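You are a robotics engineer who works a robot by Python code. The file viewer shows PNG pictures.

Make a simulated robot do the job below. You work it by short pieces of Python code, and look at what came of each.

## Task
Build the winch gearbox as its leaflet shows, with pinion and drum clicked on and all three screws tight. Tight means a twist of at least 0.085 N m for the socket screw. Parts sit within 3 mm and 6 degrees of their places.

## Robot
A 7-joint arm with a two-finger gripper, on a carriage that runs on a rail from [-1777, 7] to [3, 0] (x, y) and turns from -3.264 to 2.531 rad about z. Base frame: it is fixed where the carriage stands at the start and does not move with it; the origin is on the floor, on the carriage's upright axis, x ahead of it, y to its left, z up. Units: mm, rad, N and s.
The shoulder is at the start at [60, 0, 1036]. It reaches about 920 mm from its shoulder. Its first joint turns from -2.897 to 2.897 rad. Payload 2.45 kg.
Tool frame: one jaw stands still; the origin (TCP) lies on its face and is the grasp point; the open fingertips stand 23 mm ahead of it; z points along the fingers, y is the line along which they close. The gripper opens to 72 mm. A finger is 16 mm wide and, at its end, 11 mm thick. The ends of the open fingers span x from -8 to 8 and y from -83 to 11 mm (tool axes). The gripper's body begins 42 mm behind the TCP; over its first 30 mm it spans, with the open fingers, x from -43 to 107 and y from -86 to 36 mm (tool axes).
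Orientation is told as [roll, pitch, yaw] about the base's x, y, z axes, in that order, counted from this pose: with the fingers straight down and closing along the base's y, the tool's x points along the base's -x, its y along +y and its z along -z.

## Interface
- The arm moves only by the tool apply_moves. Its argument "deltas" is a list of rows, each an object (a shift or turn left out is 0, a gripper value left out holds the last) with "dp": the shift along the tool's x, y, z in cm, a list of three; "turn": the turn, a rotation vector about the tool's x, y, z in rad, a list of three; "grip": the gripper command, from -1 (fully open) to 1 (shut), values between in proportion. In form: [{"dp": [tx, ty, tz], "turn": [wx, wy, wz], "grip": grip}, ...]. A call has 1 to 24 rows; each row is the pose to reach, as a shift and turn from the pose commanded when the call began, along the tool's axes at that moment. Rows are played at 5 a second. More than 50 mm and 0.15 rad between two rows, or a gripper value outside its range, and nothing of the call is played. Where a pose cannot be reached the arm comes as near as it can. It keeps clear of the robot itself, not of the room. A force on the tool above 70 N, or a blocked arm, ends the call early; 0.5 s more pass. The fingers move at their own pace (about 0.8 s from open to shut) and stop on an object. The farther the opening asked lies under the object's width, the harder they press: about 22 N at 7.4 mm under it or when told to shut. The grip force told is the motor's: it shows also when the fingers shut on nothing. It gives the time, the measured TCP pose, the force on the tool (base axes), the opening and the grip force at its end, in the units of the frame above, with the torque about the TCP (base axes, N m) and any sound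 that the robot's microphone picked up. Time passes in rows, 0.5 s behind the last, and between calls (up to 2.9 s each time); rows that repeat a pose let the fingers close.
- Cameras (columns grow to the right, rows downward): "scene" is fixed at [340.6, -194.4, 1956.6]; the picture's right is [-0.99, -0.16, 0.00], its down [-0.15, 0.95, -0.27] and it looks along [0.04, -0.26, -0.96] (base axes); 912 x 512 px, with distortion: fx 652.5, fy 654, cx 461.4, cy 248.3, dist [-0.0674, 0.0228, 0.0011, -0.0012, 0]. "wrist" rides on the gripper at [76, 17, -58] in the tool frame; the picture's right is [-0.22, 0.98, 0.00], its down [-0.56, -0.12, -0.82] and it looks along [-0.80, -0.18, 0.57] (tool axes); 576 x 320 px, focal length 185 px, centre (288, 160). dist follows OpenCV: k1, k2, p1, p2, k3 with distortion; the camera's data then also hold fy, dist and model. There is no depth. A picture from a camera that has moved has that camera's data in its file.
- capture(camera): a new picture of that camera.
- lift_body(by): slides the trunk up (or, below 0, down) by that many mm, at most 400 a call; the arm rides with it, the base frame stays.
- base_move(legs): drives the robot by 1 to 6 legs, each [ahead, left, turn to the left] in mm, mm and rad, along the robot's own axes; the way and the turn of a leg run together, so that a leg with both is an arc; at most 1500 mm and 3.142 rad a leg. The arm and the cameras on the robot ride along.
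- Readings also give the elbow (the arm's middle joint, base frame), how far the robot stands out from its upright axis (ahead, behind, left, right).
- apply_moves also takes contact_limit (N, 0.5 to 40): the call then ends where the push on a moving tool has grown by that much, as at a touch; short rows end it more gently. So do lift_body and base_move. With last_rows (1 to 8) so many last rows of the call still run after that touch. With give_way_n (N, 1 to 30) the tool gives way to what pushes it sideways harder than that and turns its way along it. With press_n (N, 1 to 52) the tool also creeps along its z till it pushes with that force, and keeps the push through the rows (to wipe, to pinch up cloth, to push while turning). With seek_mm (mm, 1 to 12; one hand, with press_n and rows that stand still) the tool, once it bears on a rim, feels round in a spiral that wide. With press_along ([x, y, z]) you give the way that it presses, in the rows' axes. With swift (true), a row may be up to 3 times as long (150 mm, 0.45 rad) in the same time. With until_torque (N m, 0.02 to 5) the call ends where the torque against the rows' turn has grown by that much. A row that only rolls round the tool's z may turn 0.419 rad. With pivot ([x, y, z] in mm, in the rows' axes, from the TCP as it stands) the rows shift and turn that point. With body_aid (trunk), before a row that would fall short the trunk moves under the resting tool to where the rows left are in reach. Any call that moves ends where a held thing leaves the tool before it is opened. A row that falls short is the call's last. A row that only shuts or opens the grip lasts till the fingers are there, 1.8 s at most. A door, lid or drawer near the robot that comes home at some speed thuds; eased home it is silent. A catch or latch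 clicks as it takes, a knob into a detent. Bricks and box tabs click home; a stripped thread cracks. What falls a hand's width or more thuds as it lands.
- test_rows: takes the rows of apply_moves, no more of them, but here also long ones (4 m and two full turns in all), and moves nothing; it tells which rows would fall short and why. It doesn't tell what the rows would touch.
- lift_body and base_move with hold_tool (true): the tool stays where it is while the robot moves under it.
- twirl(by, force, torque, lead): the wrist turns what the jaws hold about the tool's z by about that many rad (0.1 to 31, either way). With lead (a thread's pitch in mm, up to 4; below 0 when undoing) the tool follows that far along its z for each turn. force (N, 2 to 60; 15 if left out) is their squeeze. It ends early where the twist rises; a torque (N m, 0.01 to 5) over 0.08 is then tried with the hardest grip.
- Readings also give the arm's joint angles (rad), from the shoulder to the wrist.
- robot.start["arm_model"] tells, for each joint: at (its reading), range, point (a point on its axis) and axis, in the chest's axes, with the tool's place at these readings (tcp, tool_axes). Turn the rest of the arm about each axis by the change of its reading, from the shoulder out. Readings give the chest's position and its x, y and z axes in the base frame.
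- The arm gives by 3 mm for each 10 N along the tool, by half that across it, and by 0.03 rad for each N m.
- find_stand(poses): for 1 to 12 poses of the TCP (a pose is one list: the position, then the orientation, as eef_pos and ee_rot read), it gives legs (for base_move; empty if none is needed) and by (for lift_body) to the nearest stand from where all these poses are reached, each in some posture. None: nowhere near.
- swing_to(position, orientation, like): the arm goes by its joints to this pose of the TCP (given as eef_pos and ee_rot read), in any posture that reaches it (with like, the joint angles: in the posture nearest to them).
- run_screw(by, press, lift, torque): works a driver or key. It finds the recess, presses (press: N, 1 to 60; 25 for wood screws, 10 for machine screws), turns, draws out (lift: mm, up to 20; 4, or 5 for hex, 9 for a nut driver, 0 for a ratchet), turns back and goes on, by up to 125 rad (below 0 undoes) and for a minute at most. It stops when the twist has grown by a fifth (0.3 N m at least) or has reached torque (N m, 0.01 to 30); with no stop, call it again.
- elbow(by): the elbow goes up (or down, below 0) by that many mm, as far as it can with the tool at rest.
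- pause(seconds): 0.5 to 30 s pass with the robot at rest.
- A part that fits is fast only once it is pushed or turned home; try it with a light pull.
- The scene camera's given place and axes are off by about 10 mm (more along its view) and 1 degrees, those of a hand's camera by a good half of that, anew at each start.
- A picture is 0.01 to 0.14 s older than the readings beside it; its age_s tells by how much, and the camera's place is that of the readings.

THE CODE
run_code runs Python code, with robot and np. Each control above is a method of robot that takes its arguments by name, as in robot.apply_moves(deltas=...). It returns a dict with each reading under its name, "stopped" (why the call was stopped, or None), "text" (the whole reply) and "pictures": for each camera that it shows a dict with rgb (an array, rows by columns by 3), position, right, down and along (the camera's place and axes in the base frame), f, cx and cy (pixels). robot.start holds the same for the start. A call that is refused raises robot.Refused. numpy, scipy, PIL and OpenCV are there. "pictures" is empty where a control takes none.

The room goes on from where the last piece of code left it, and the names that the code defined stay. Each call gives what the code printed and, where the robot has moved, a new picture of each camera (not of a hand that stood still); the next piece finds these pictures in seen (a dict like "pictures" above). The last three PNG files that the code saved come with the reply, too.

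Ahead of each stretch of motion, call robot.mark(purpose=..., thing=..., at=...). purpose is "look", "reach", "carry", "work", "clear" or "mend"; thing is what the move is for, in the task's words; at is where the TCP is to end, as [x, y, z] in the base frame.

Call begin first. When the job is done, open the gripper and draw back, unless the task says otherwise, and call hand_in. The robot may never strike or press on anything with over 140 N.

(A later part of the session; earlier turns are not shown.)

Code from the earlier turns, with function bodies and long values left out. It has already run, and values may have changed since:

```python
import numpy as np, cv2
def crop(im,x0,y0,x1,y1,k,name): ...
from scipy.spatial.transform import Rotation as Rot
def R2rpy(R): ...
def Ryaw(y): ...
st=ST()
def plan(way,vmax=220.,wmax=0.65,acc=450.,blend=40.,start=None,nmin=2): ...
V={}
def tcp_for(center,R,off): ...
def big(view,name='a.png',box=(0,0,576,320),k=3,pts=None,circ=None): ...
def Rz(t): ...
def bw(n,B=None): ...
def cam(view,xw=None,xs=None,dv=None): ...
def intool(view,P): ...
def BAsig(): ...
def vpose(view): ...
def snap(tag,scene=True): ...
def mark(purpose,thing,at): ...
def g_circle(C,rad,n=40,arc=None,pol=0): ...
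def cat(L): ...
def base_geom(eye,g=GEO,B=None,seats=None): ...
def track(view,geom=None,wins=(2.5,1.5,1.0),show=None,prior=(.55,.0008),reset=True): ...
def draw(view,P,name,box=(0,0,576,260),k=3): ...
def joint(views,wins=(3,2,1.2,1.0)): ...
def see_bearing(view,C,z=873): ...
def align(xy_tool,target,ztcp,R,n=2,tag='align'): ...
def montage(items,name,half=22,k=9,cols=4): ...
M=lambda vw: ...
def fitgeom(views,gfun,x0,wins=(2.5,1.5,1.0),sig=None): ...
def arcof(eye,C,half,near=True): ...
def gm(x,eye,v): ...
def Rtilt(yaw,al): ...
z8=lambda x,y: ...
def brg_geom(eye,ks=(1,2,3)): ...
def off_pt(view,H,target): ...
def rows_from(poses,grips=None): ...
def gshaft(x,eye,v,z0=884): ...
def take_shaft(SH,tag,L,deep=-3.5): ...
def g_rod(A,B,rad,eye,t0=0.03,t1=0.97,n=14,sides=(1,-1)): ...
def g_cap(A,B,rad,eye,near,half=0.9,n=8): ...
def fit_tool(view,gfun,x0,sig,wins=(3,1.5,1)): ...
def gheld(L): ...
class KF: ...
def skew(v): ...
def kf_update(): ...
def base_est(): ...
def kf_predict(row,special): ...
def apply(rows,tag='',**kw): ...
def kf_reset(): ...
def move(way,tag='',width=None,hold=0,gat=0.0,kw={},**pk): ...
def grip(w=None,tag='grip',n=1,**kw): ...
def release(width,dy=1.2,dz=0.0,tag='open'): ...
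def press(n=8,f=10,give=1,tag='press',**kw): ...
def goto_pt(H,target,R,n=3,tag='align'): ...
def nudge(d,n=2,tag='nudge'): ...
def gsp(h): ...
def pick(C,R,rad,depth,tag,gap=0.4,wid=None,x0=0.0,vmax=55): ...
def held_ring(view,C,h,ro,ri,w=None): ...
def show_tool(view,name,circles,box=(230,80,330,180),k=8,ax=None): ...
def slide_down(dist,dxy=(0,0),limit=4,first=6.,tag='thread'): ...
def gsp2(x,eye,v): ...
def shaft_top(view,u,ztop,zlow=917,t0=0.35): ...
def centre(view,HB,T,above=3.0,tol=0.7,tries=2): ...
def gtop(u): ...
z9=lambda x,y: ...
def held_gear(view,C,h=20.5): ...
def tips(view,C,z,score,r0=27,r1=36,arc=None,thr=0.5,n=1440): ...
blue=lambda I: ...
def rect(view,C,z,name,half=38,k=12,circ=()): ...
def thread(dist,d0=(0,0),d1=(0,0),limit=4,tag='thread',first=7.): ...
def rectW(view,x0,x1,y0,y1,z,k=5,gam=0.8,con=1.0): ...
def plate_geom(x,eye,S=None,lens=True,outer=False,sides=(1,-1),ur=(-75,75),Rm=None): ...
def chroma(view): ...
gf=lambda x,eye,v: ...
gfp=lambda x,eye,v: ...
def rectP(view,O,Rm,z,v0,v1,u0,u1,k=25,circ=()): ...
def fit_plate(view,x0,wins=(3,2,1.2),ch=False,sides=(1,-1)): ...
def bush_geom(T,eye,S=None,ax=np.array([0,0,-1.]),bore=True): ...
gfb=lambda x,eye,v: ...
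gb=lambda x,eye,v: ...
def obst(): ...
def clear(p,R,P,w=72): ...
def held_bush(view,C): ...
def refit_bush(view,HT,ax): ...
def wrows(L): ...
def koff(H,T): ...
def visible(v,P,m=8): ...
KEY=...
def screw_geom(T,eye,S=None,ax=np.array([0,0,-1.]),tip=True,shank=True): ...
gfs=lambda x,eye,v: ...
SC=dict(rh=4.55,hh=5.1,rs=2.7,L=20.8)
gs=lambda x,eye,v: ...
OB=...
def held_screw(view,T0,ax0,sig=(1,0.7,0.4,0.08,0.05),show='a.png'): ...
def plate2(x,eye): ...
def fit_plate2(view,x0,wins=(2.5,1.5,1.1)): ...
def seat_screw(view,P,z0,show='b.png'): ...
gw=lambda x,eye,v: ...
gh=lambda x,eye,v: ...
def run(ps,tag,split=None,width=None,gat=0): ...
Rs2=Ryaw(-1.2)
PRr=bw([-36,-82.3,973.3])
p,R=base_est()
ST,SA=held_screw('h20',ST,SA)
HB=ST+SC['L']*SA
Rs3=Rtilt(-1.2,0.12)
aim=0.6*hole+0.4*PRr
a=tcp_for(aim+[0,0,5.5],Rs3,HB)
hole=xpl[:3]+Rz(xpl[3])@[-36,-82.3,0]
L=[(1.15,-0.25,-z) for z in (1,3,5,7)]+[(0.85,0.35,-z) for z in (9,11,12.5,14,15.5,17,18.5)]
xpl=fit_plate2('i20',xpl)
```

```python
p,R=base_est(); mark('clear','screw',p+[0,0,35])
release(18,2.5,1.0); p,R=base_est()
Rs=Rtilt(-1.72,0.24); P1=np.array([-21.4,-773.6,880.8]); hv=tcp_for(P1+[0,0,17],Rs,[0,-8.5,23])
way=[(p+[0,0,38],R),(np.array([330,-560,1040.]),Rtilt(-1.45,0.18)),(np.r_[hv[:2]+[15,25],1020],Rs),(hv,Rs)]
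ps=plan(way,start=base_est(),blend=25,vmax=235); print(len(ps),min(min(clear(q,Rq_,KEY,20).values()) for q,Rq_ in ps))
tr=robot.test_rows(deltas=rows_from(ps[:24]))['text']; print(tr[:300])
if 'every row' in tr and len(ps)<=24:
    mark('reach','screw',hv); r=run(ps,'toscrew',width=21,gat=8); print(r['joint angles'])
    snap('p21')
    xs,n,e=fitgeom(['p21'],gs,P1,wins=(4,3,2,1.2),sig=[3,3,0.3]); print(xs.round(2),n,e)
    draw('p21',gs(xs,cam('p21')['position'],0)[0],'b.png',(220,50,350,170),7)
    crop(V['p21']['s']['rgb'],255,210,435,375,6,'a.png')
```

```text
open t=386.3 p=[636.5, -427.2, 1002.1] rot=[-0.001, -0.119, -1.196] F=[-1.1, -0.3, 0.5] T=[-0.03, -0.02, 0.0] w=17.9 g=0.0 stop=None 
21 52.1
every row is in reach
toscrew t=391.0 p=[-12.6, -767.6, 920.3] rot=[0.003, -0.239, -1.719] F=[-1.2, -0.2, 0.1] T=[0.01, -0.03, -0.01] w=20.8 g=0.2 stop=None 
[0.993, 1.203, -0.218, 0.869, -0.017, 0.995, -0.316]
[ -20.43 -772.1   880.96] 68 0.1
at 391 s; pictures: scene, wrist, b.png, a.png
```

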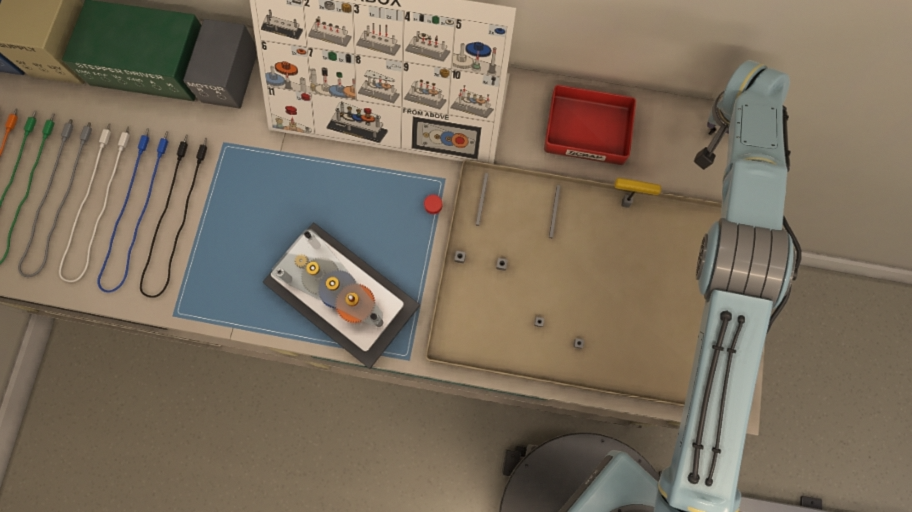

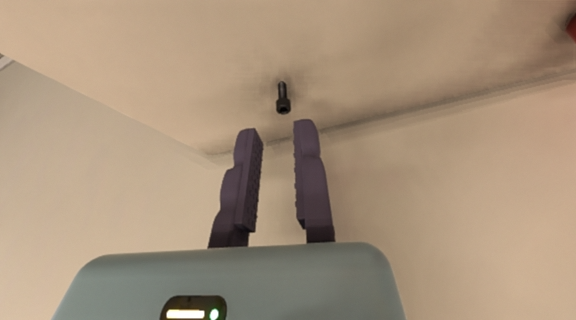

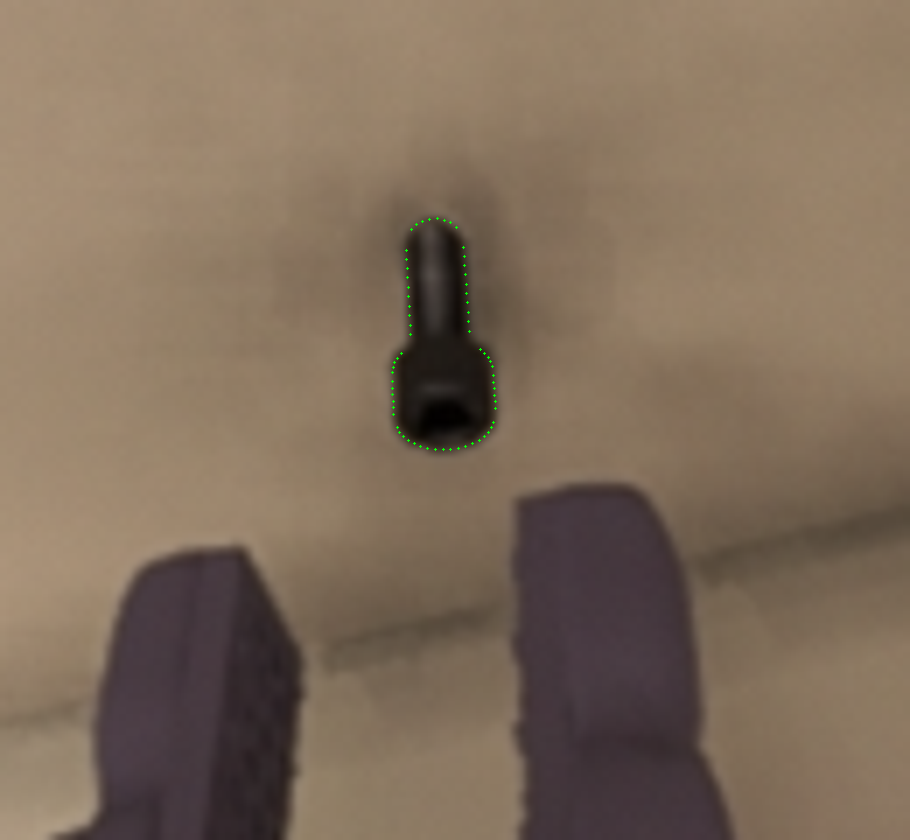

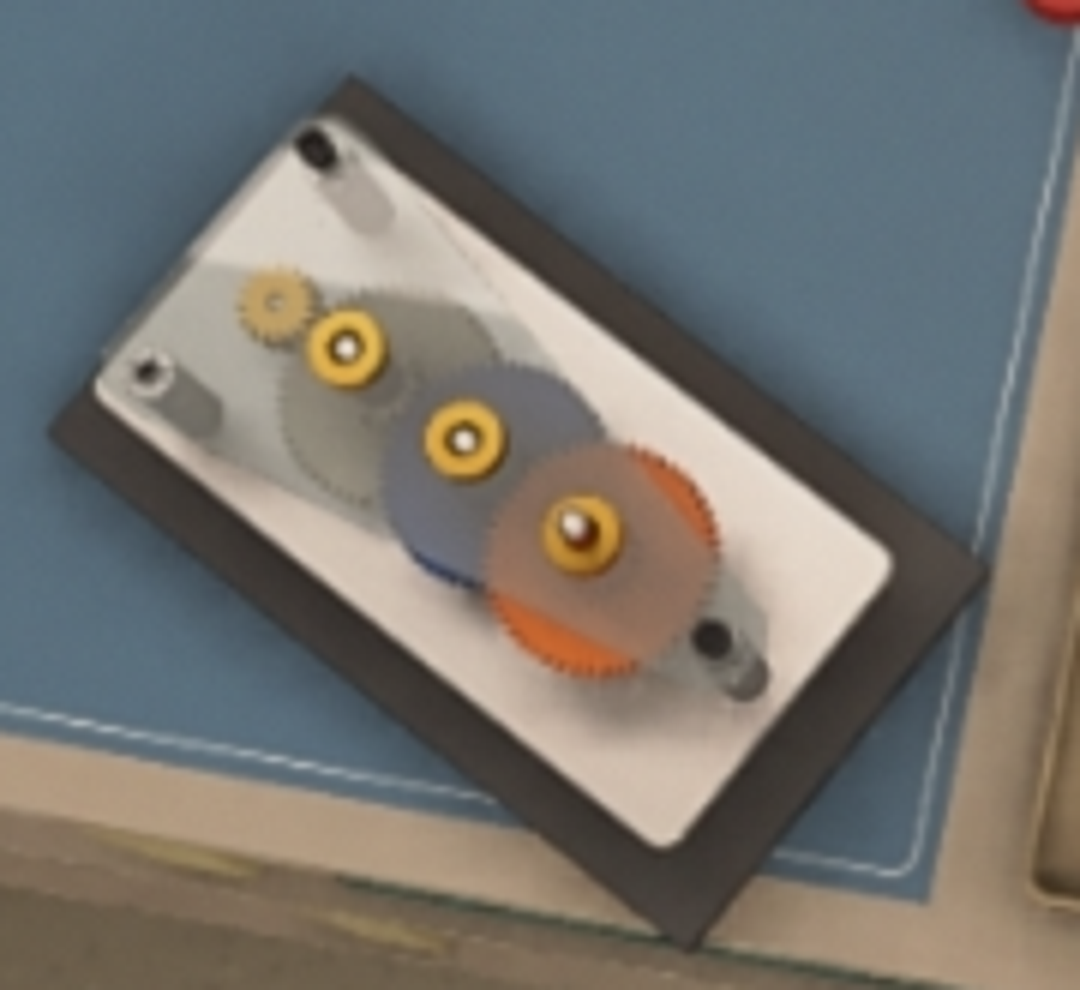

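```python
b=tcp_for(xs,Rs,[-0.5,-6.8,17.5]); mark('reach','screw',b)
move([(b+Rs@[0,1.2,0]+[0,0,7],Rs),(b,Rs)],'down',vmax=45,blend=3)
snap('q21',False)
xs_,n,e=fitgeom(['q21'],gs,xs,wins=(3,2,1.2),sig=[3,3,0.4]); t=intool('q21',xs_); p,R=base_est(); tk=R.T@(xs_-p); print(xs_.round(2),n,e,'in tool',t.round(2),'kf',tk.round(2))
if e<0.35 and abs(t[0])<3.5 and -11<t[1]<-4.5 and t[2]<19.5:
    dy=(0.5*t[1]+0.5*tk[1])+5.0
    apply([{'dp':[0,dy/10,0]},{'dp':[0,dy/10,0],'grip':1.0},{'dp':[0,dy/10,0]}],'grip'); snap('g21',False)
    t=intool('g21',xs_); print(t.round(2))
    ST,SA=held_screw('g21',[t[0],-4.5,t[2]],vpose('g21')[1].T@[0,0,-1.])
```

```text
down t=391.9 p=[-11.6, -767.3, 899.8] rot=[0.003, -0.239, -1.719] F=[0.4, -0.1, 0.2] T=[-0.01, 0.03, 0.01] w=20.8 g=0.2 stop=None 
[ -20.3  -769.62  880.09] 57 0.13 in tool [ 0.95 -7.69 19.22] kf [ 1.6  -7.33 18.39]
grip t=393.0 p=[-13.4, -767.7, 899.7] rot=[-0.004, -0.242, -1.717] F=[0.3, -0.5, 0.2] T=[0.0, -0.02, -0.01] w=8.4 g=22.0 stop=None mean force: [0.08, -0.13, -0.13]
[ 1.6  -5.36 19.46]
screw top [ 0.94 -3.36 19.45] axis [ 0.342 -0.087  0.936] 42 0.23
at 393 s; pictures: scene, wrist, a.png
```

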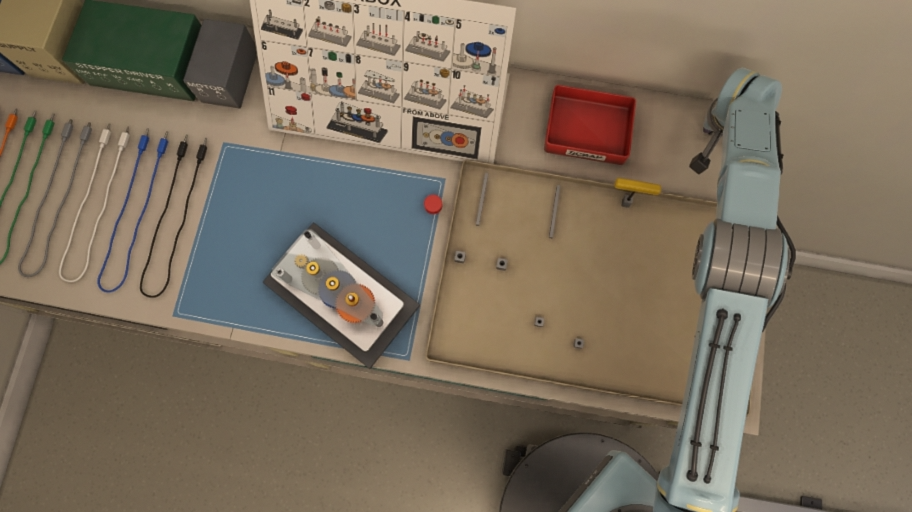

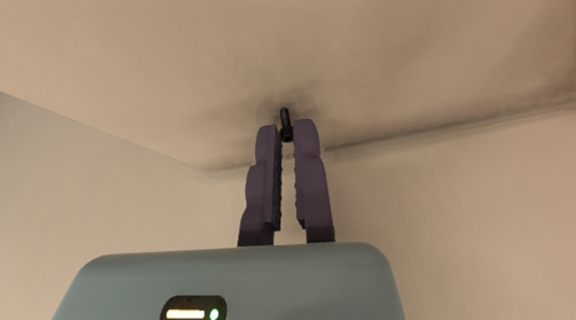

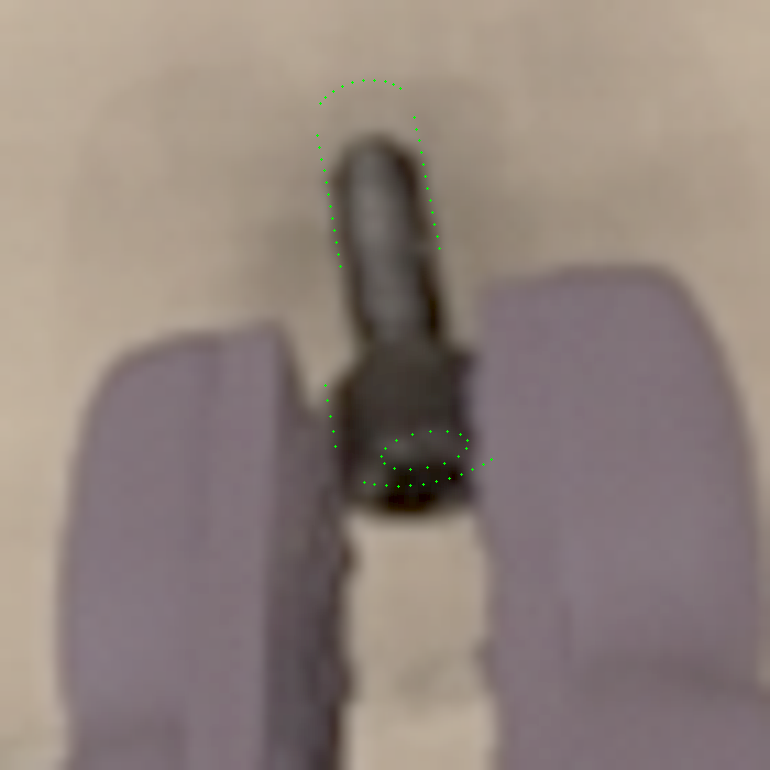

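```python
print(intool('g21',xs).round(2))
ST,SA=held_screw('g21',[-1.3,-4.3,18.8],vpose('g21')[1].T@[0,0,-1.])
draw('q21',gs(xs,cam('q21')['position'],0)[0],'b.png',(250,95,320,165),11)
```

```text
[-1.   -5.12 19.2 ]
screw top [-0.82 -3.76 18.97] axis [ 0.223 -0.088  0.971] 51 0.1
at 393 s; pictures: a.png, b.png
```

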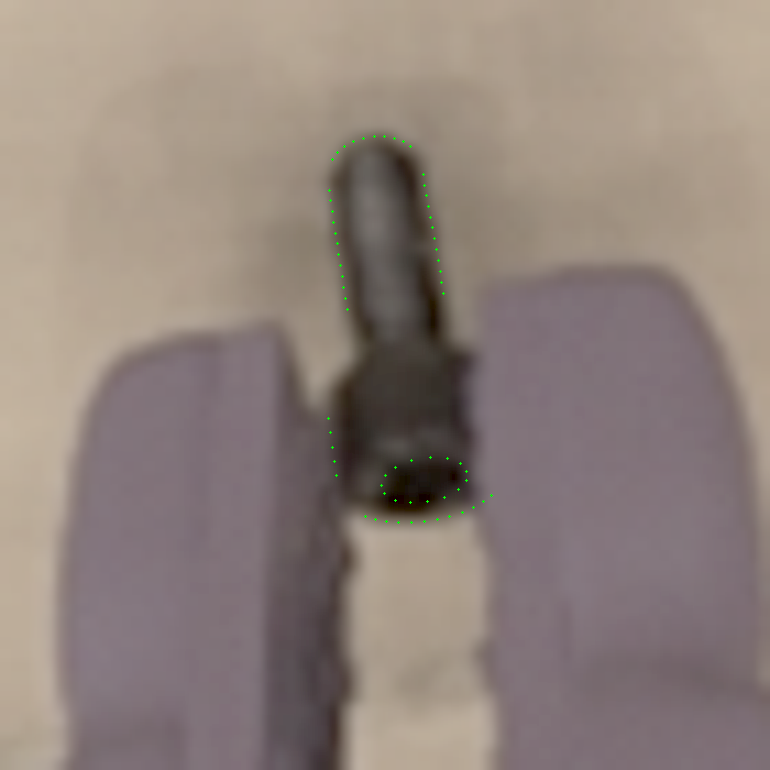

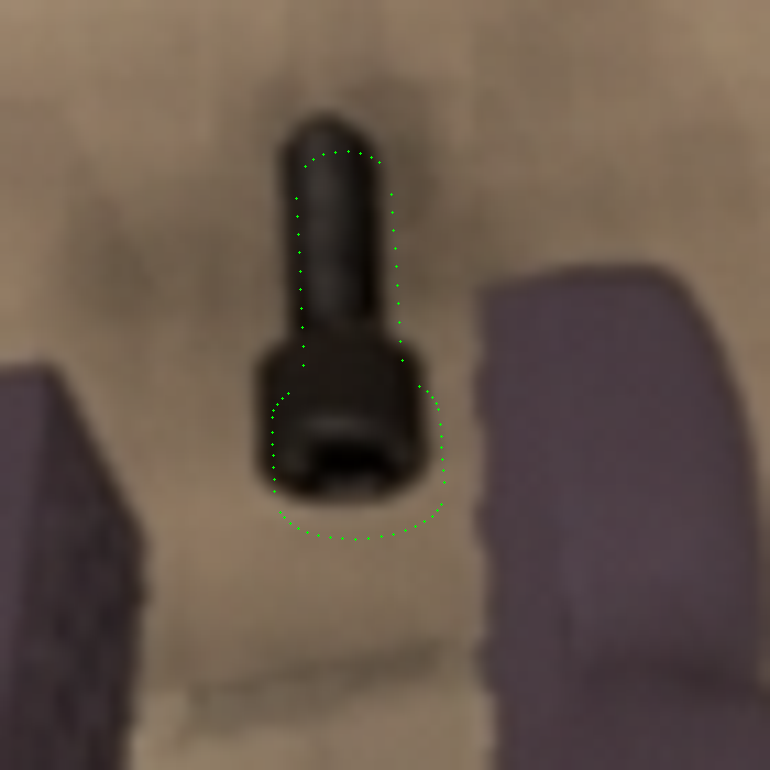

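```python
HB=ST+SC['L']*SA
def upright(R,ax):
    """smallest turn of R that makes the held axis ax point straight down"""
    w=R@ax; v=np.cross(w,[0,0,-1.]); return Rot.from_rotvec(v/np.linalg.norm(v)*np.arcsin(np.linalg.norm(v))).as_matrix()@R
Rs2=upright(Rtilt(-0.9,0.23),SA*[1,0.6,1]/np.linalg.norm(SA*[1,0.6,1])); PLl=bw([36,-82.3,973.3]); p,R=base_est()
a=tcp_for(PLl+[0.4,-0.7,10],Rs2,HB); mark('carry','screw',tcp_for(PLl-[0,0,11.5],Rs2,HB))
way=[(np.r_[p[:2]+[3,12],1010],R),(np.array([300,-560,1048.]),Rtilt(-1.3,0.23)),(np.r_[a[:2],1045],Rs2),(a,Rs2)]
ps=plan(way,start=base_est(),blend=25,vmax=225); print(len(ps),R2rpy(Rs2)); tr=robot.test_rows(deltas=rows_from(ps[:24]))['text']; print(tr[:300])
if 'every row' in tr and len(ps)<=24:
    r=run(ps,'carry')
    snap('h21',False); track('h21'); ST,SA=held_screw('h21',ST,SA,sig=(1,0.7,0.4,0.08,0.08)); HB=ST+SC['L']*SA
    xpl=fit_plate2('h21',xpl); hole=xpl[:3]+Rz(xpl[3])@[36,-82.3,0]
    print('to post',off_pt('h21',HB,PLl).round(2),'kf',koff(HB,PLl).round(2),'axis in world',(vpose('h21')[1]@SA).round(3))
    draw('h21',cat([plate2(xpl,cam('h21')['position']),g_circle(hole,3.6,24),g_circle(PLl-[0,0,5.9],6.9,24)])[0],'b.png',(80,0,400,180),5)
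```

```text
23 [ 0.055 -0.225 -0.912]
every row is in reach
carry t=398.0 p=[665.6, -357.0, 1022.3] rot=[0.055, -0.233, -0.918] F=[-1.1, 0.6, -0.8] T=[-0.03, 0.0, 0.01] w=8.4 g=22.0 stop=None 
track h21 [0.35 0.46 0.23] [ 0.1 -0.2  0.2] n 145 med px 0.28
screw top [-0.84 -3.97 18.99] axis [ 0.218 -0.073  0.973] 51 0.19
plate [ 575.254 -358.045  973.035    1.093] 135 0.24 hole-post (world): {'N': array([ 0.69, -0.49]), 'L': array([ 0.54, -1.06]), 'R': array([ 0.32, -0.94])}
to post [ 1.39 -0.45 10.35] kf [ 1.28 -0.61 10.31] axis in world [-0.007 -0.021 -1.   ]
at 398 s; pictures: scene, wrist, a.png, b.png
```

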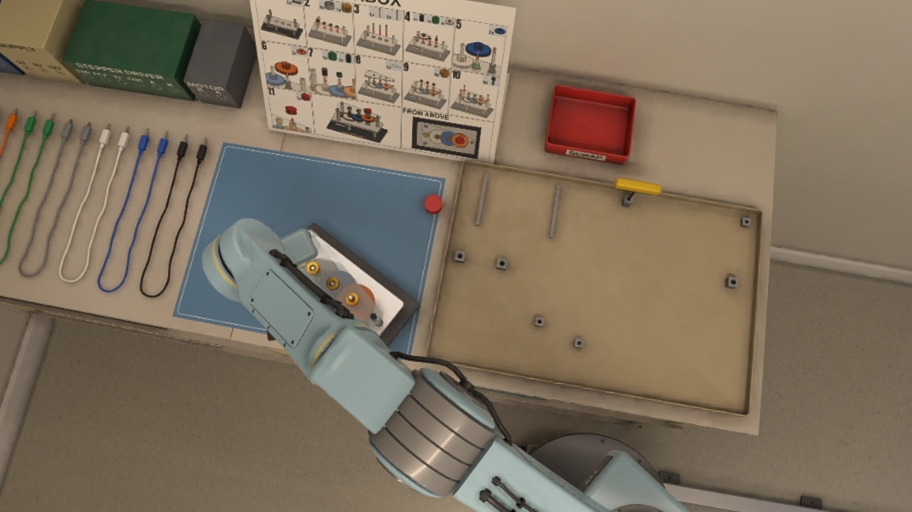

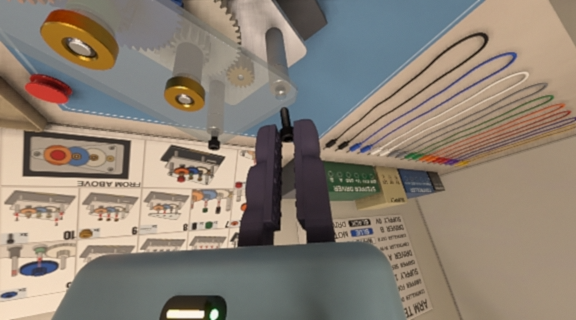

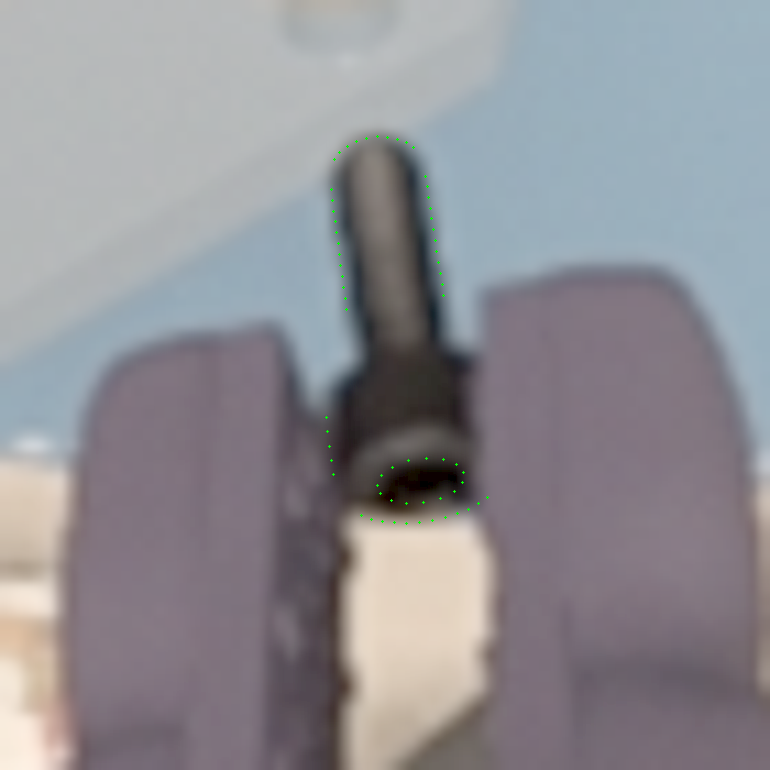

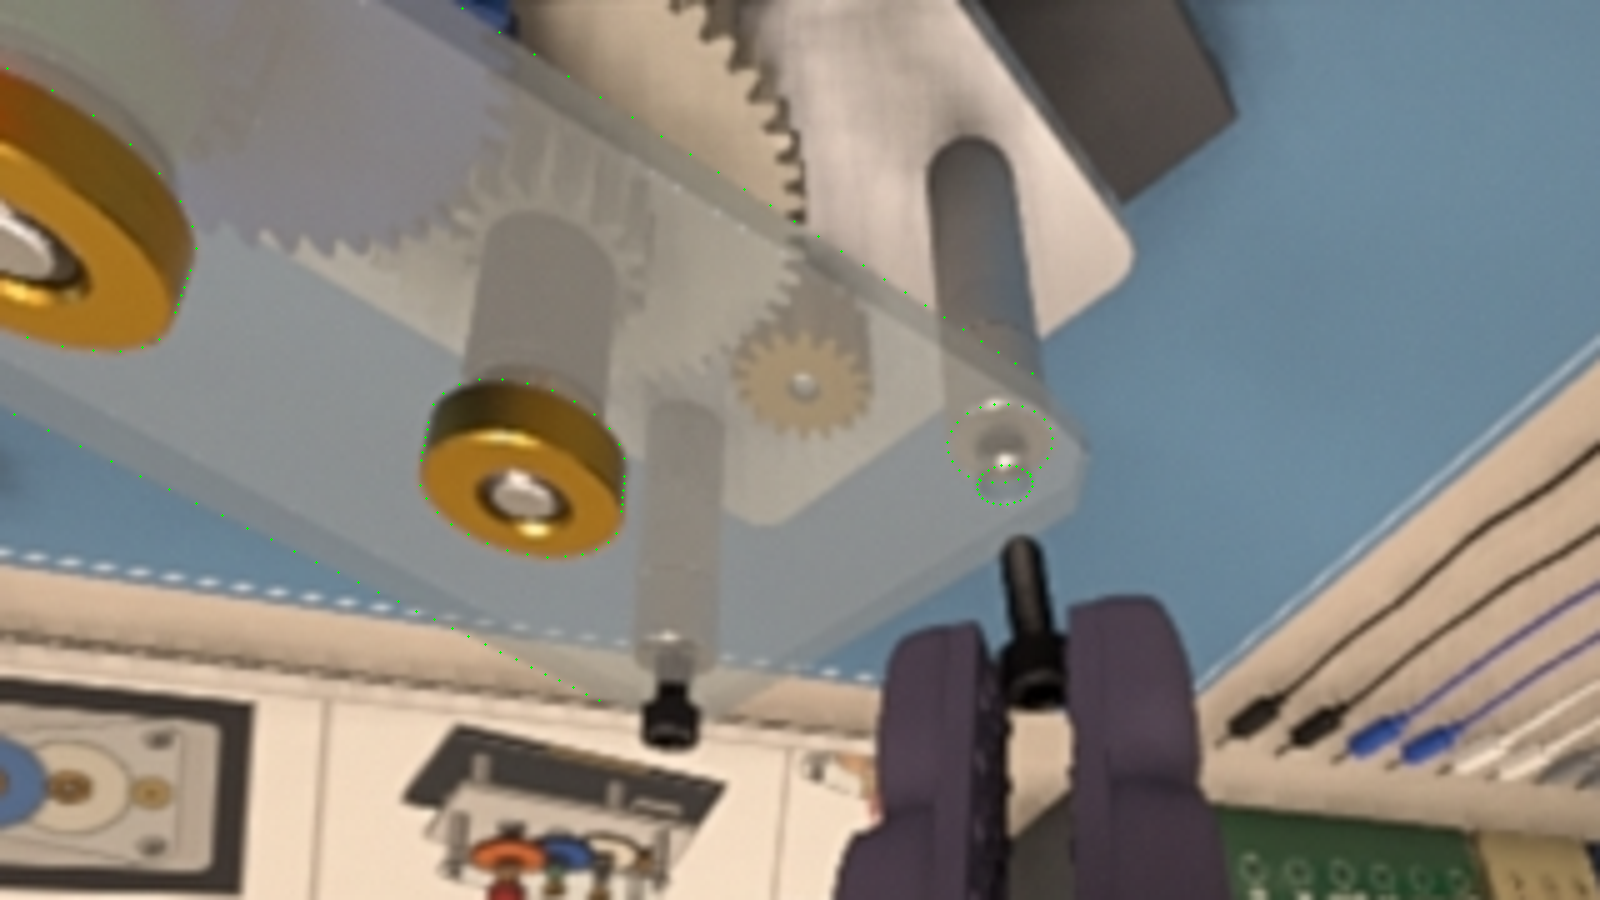

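```python
nudge([-1.0,-0.15,-6.8],n=2); snap('h21b',False); track('h21b')
aim=0.6*np.r_[hole[:2],973.3]+0.4*PLl; o=off_pt('h21b',HB,aim); k=koff(HB,aim); print('to aim',o.round(2),'kf',k.round(2))
if np.hypot(*k[:2])<1.5:
    e=-(0.6*k+0.3*o); h=o[2]
    L=[(e[0],e[1],-z) for z in (1,h,h+2)]+[(e[0]-0.25,e[1]+0.5,-h-z) for z in (4,6,7.5,9,10.5,12,13.5)]
    r=apply(wrows(L),'insert',contact_limit=2.5)
    snap('i21',False); track('i21')
    print('tip to post top',off_pt('i21',HB,bw([36,-82.3,967.4])).round(2)); xpl=fit_plate2('i21',xpl)
    big('i21','a.png',(245,70,325,150),12)
```

```text
nudge t=398.9 p=[666.0, -358.0, 1014.0] rot=[0.056, -0.23, -0.92] F=[-0.3, -0.5, -0.1] T=[-0.01, 0.01, 0.03] w=8.4 g=22.2 stop=None 
track h21b [-0.04  0.4   0.28] [ 0.1 -0.1  0.2] n 149 med px 0.31
to aim [ 1.15 -0.55  1.87] kf [ 0.51 -0.34  2.76]
insert t=400.1 p=[665.0, -358.7, 1013.5] rot=[0.056, -0.23, -0.92] F=[0.1, -0.2, 0.2] T=[0.02, 0.0, 0.01] w=8.4 g=22.1 stop=stopped in row 4: the force on the tool changed by as much as was asked; the commanded pose now lies on the row's line, as far along as the tool got stopped in row 4: the force on the tool changed by as much as was asked; the commanded pose now lies on the row's line, as far along as the tool got
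track i21 [0.54 0.14 0.11] [ 0.  -0.2  0.4] n 146 med px 0.26
tip to post top [ 1.18 -2.47  6.62]
plate [ 575.319 -357.902  973.286    1.091] 133 0.3 hole-post (world): {'N': array([ 0.84, -0.18]), 'L': array([ 0.59, -1.12]), 'R': array([ 0.22, -0.93])}
at 400 s; pictures: scene, wrist, a.png
```

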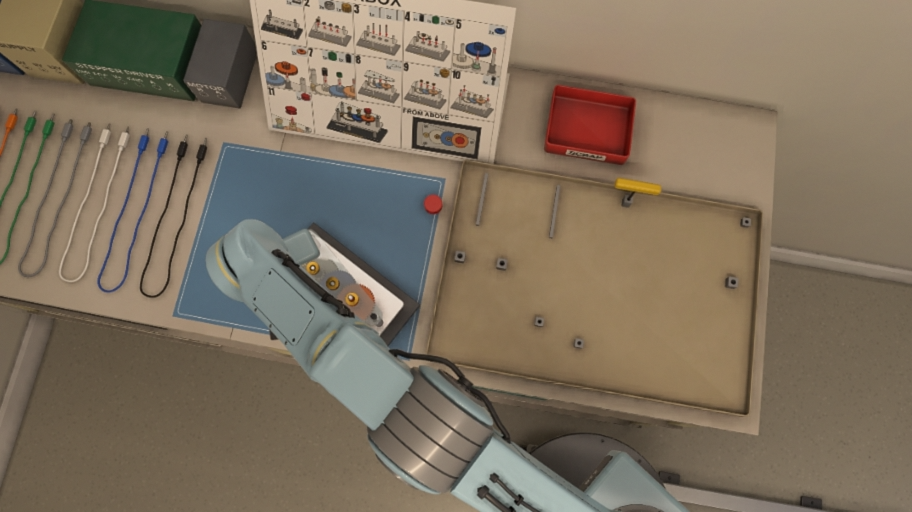

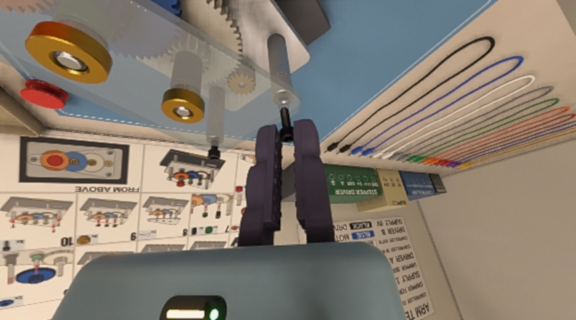

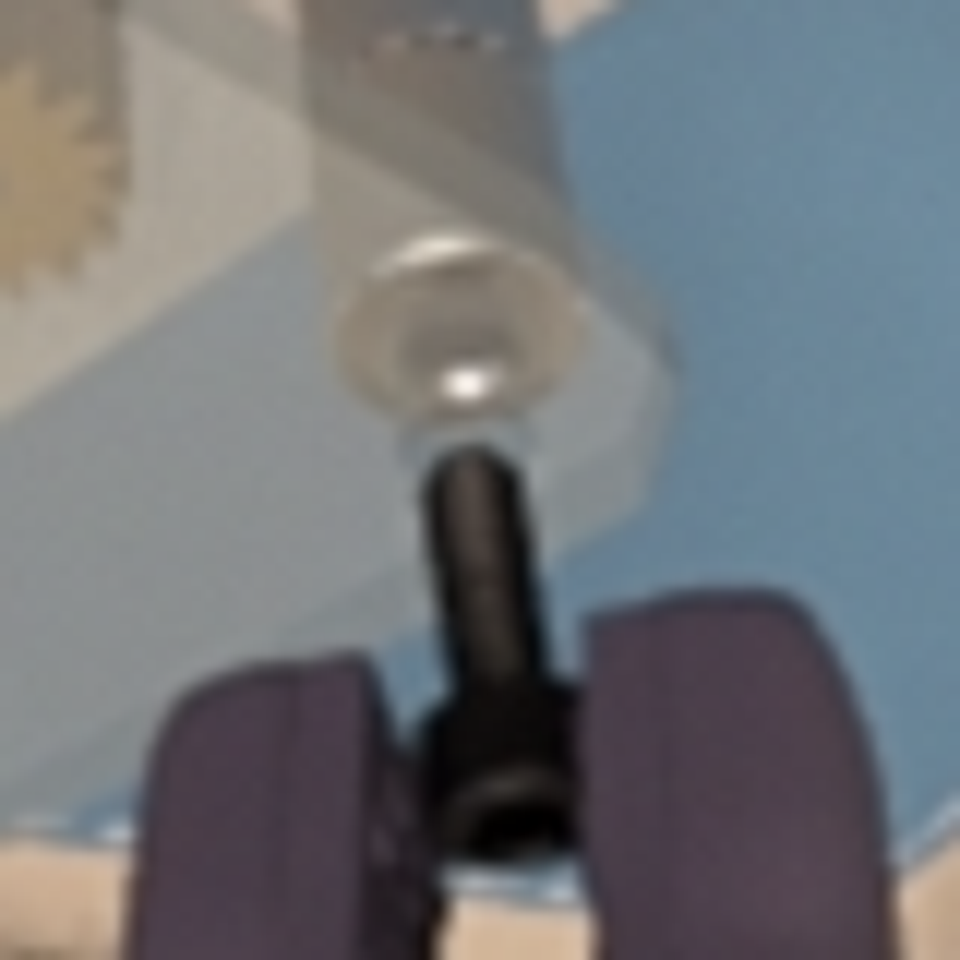

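```python
mark('mend','screw',tcp_for(PLl-[0,0,11.5],Rs2,HB))
ST,SA=held_screw('i21',ST,SA,show=None); HB=ST+SC['L']*SA
L=[(-0.6,1.0,1.0),(-1.15,2.0,0.6)]+[(-1.15,2.0,-z) for z in (1,3)]+[(-1.35,2.45,-z) for z in (5,7,8.5,10,11.5,13,14)]
r=apply(wrows(L),'insert',contact_limit=2.5)
snap('i21b',False); track('i21b')
print('tip to post top',off_pt('i21b',HB,bw([36,-82.3,967.4])).round(2)); xpl=fit_plate2('i21b',xpl)
big('i21b','a.png',(245,70,325,150),12)
```

```text
screw top [-0.91 -3.94 19.05] axis [ 0.219 -0.072  0.973] 51 0.18
insert t=402.6 p=[662.6, -356.2, 1003.3] rot=[0.056, -0.231, -0.918] F=[0.1, -0.5, 0.0] T=[0.01, -0.01, -0.01] w=8.4 g=22.1 stop=stopped in row 10: the force on the tool changed by as much as was asked; the commanded pose now lies on the row's line, as far along as the tool got stopped in row 10: the force on the tool changed by as much as was asked; the commanded pose now lies on the row's line, as far along as the tool got
track i21b [ 0.37  0.47 -0.68] [ 0.  -0.2  0.3] n 144 med px 0.26
tip to post top [-0.5   0.36 -4.66]
plate [ 575.28  -357.468  973.588    1.09 ] 142 0.28 hole-post (world): {'N': array([0.83, 0.31]), 'L': array([ 0.55, -0.74]), 'R': array([ 0.14, -0.53])}
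at 403 s; pictures: scene, wrist, a.png
```

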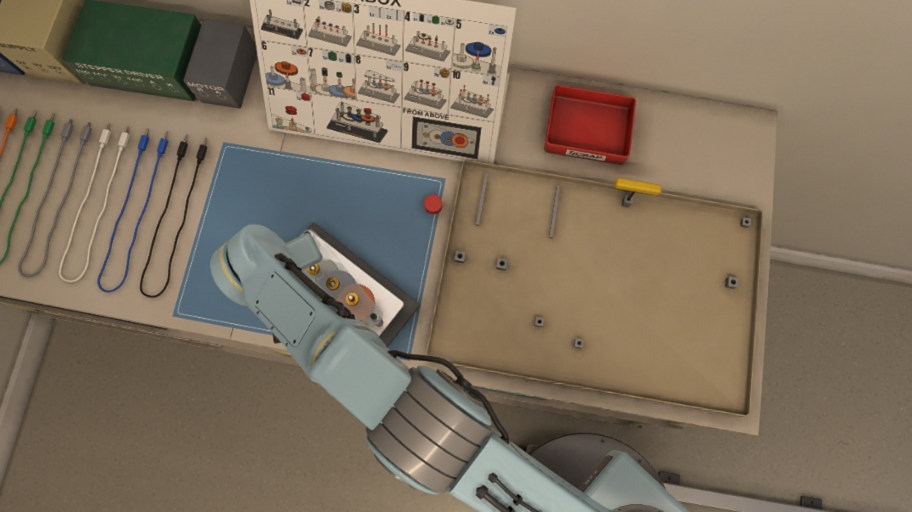

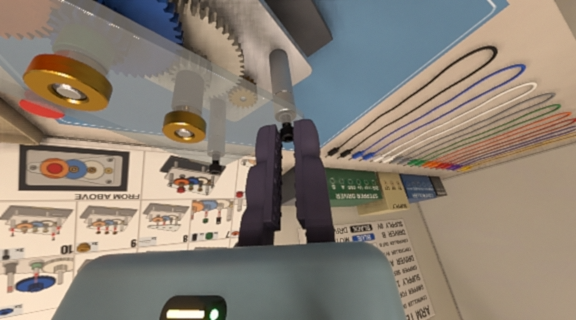

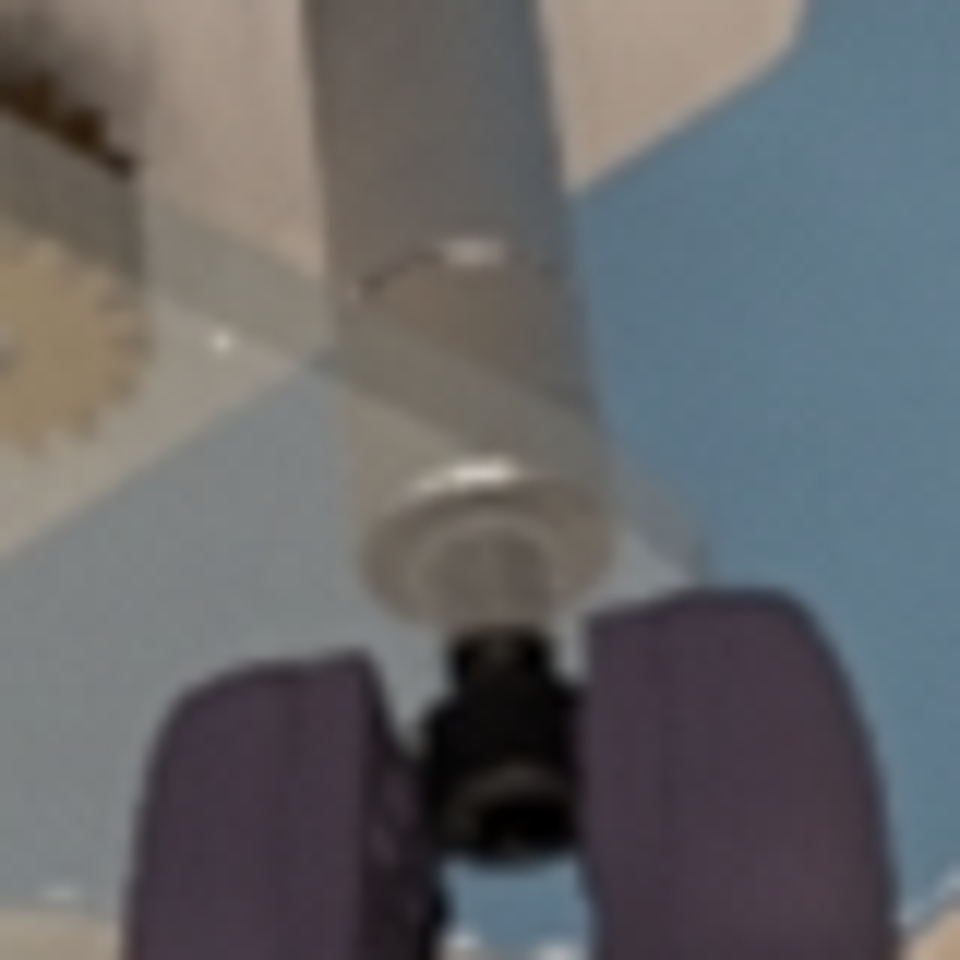

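```python
def test_at(P,ztcp,yaws,off=8.):
    ps=[(np.r_[base_est()[0][:2],ztcp+5],Ryaw(yaws[0]))]+[(tcp_for([P[0],P[1],ztcp],Ryaw(y),[0,-off,0]),Ryaw(y)) for y in yaws]
    return robot.test_rows(deltas=rows_from(ps))['text']
ys=list(np.arange(-0.9,2.1,0.4)); ys2=list(np.arange(-0.9,-3.9,-0.4))
for nm,P in[('R',PRr),('L',PLl)]:
    for z in(1050,1065,1080):
        print(nm,z,'|',test_at(P,z,ys)[:150],'|',test_at(P,z,ys2)[:150])
print(st.r['joint angles'],st.r['chest position'])
```

```text
R 1050 | every row is in reach | every row is in reach
R 1065 | every row is in reach | every row is in reach
R 1080 | every row is in reach | every row is in reach
L 1050 | every row is in reach | every row is in reach
L 1065 | every row is in reach | every row is in reach
L 1080 | every row is in reach | every row is in reach
[-0.166, 0.951, -0.124, 1.148, -0.182, 0.949, 0.145] [-1.0, -0.2, 1102.0]
at 403 s; pictures: scene, wrist
```

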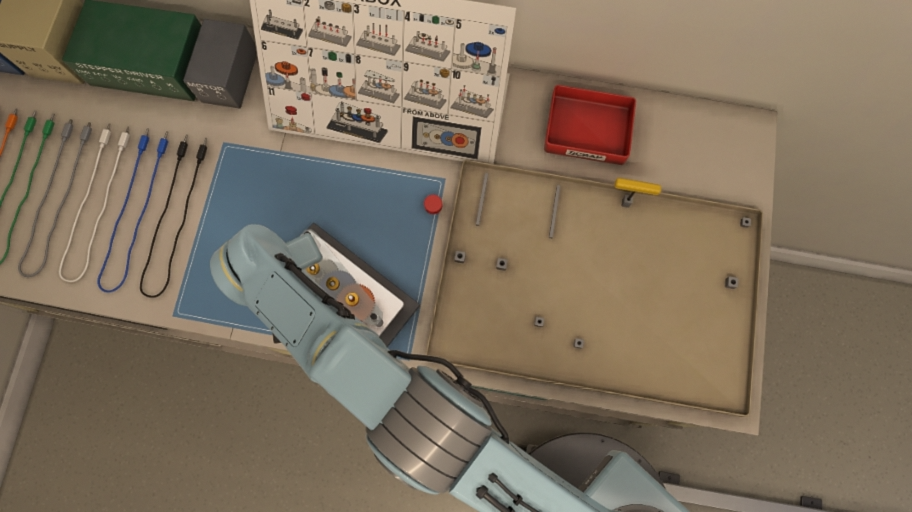

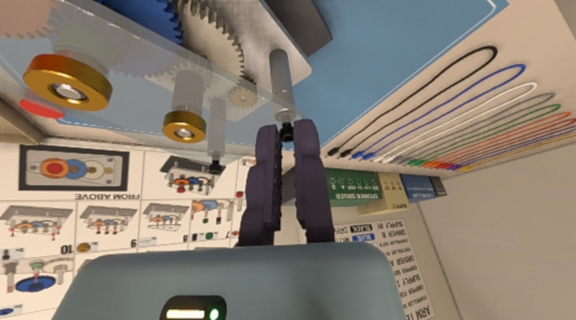

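```python
dirn=(PRr-[49,-31,0])*[1,1,0]; dirn/=np.linalg.norm(dirn)
for ex in(4,8,12,16,22):
    print(ex,[test_at(PRr+ex*dirn,z,ys)[:60] for z in(1060,1075)])
# key shaft and handle
def key_geom(x,eye,v):
    A=np.array([x[0],x[1],889.]); B=np.array([x[2],x[3],943.])
    return g_rod(A,B,x[4],eye,0.08,0.8,24)
vv=['p20','q20','p17','g17','v1','p5','p3','h12']
xk,n,e=fitgeom(vv,key_geom,[122.5,-608,121.5,-609,2.2],wins=(6,4,2,1.2),sig=[3,3,3,3,.5]); print(xk.round(2),n,e)
draw('p20',key_geom(xk,cam('p20')['position'],0)[0],'a.png',(376,0,576,220),4)
big('p17','b.png',(100,140,260,260),6)
```

```text
4 ['every row is in reach', 'every row is in reach']
8 ['every row is in reach', 'every row is in reach']
12 ['every row is in reach', 'every row is in reach']
16 ['every row is in reach', 'would fall short: row 2, 3 (row 2: the arm is stretched; sho']
22 ['would fall short: row 2, 3, 4, 9 (row 2: the arm is stretche', 'would fall short: row 2, 3, 4, 5, 6, 9 (row 2: the arm is st']
[ 121.13 -608.59  121.61 -608.61    2.26] 327 0.21
at 403 s; pictures: scene, wrist, a.png, b.png
```

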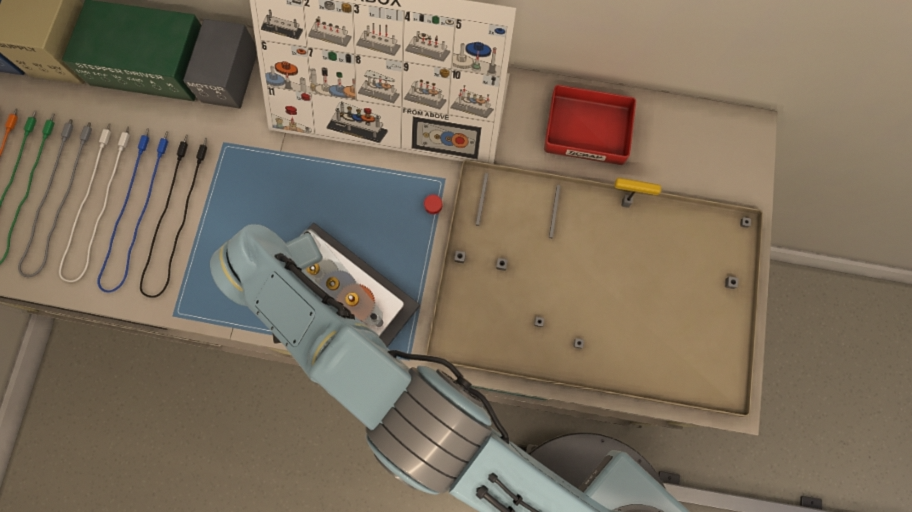

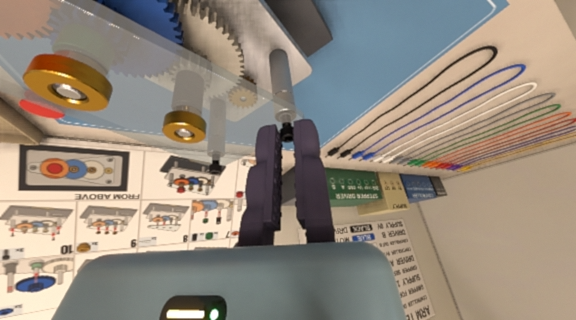

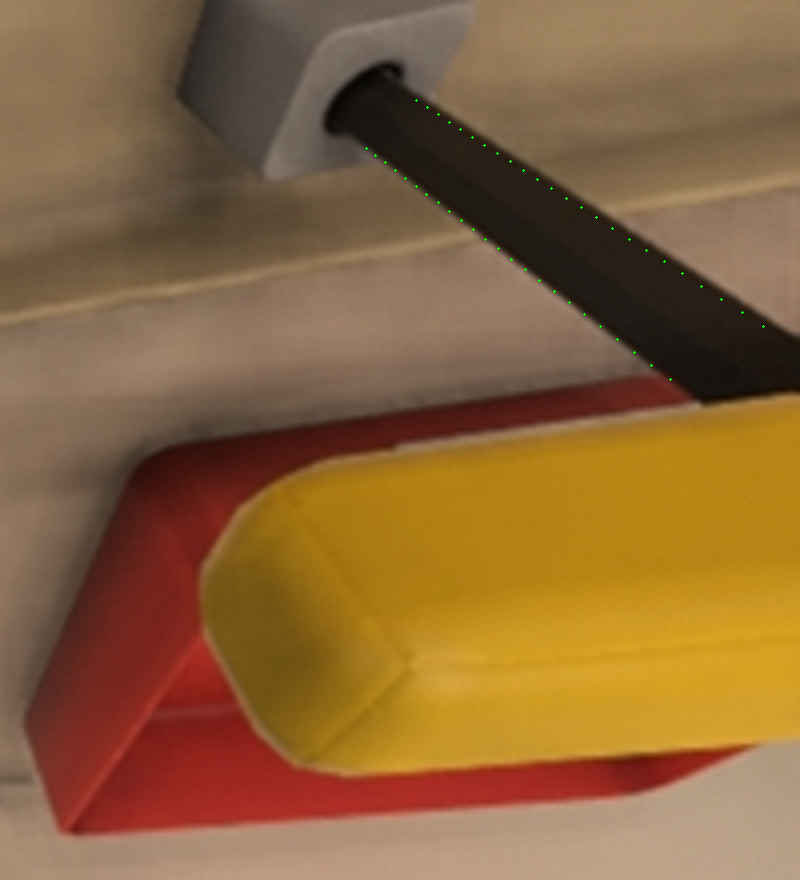

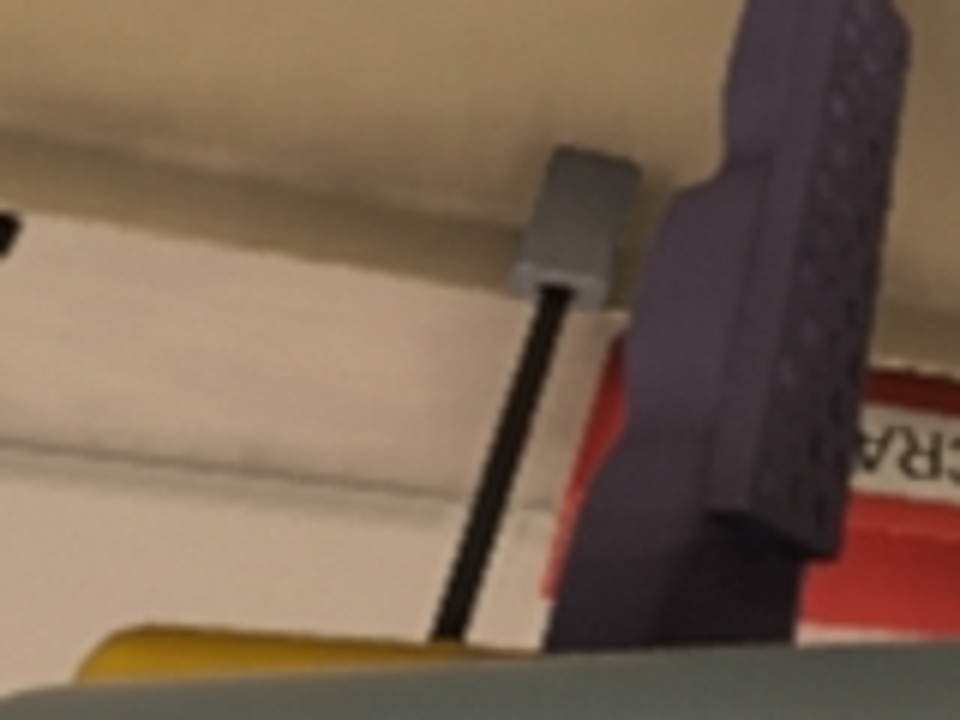

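```python
p,R=base_est(); mark('clear','screw',p+[0,0,35])
release(17,2.5,1.0); p,R=base_est()
Rk=Ryaw(0.0); KC=np.array([121.6,-608.6,951.]); hv=tcp_for(KC+[0,0,18],Rk,[0,-14.5,23])
way=[(p+[0,0,36],R),(np.r_[hv[:2]+[60,25],1038],Rk),(hv,Rk)]
ps=plan(way,start=base_est(),blend=30,vmax=235); print(len(ps),min(min(clear(q,Rq_,KEY,30).values()) for q,Rq_ in ps),min(min(clear(q,Rq_,OB,20).values()) for q,Rq_ in ps[2:]))
mark('reach','hex key',hv); r=run(ps,'tokey',width=30,gat=8); print(r['joint angles'])
snap('p22'); big('p22','b.png',(160,0,400,200),5)
crop(V['p22']['s']['rgb'],255,210,435,375,6,'a.png')
```

```text
open t=403.4 p=[665.4, -357.9, 1004.0] rot=[0.059, -0.226, -0.92] F=[0.2, -0.2, 0.0] T=[0.01, 0.0, 0.01] w=16.2 g=0.1 stop=None 
17 11.7 32.8
tokey t=407.1 p=[120.3, -595.4, 994.7] rot=[0.003, 0.007, 0.0] F=[-0.3, 0.9, 0.4] T=[0.01, -0.05, 0.02] w=30.4 g=0.1 stop=None 
[0.955, 0.759, 0.143, 1.576, -0.398, 0.956, -1.585]
at 407 s; pictures: scene, wrist, b.png, a.png
```

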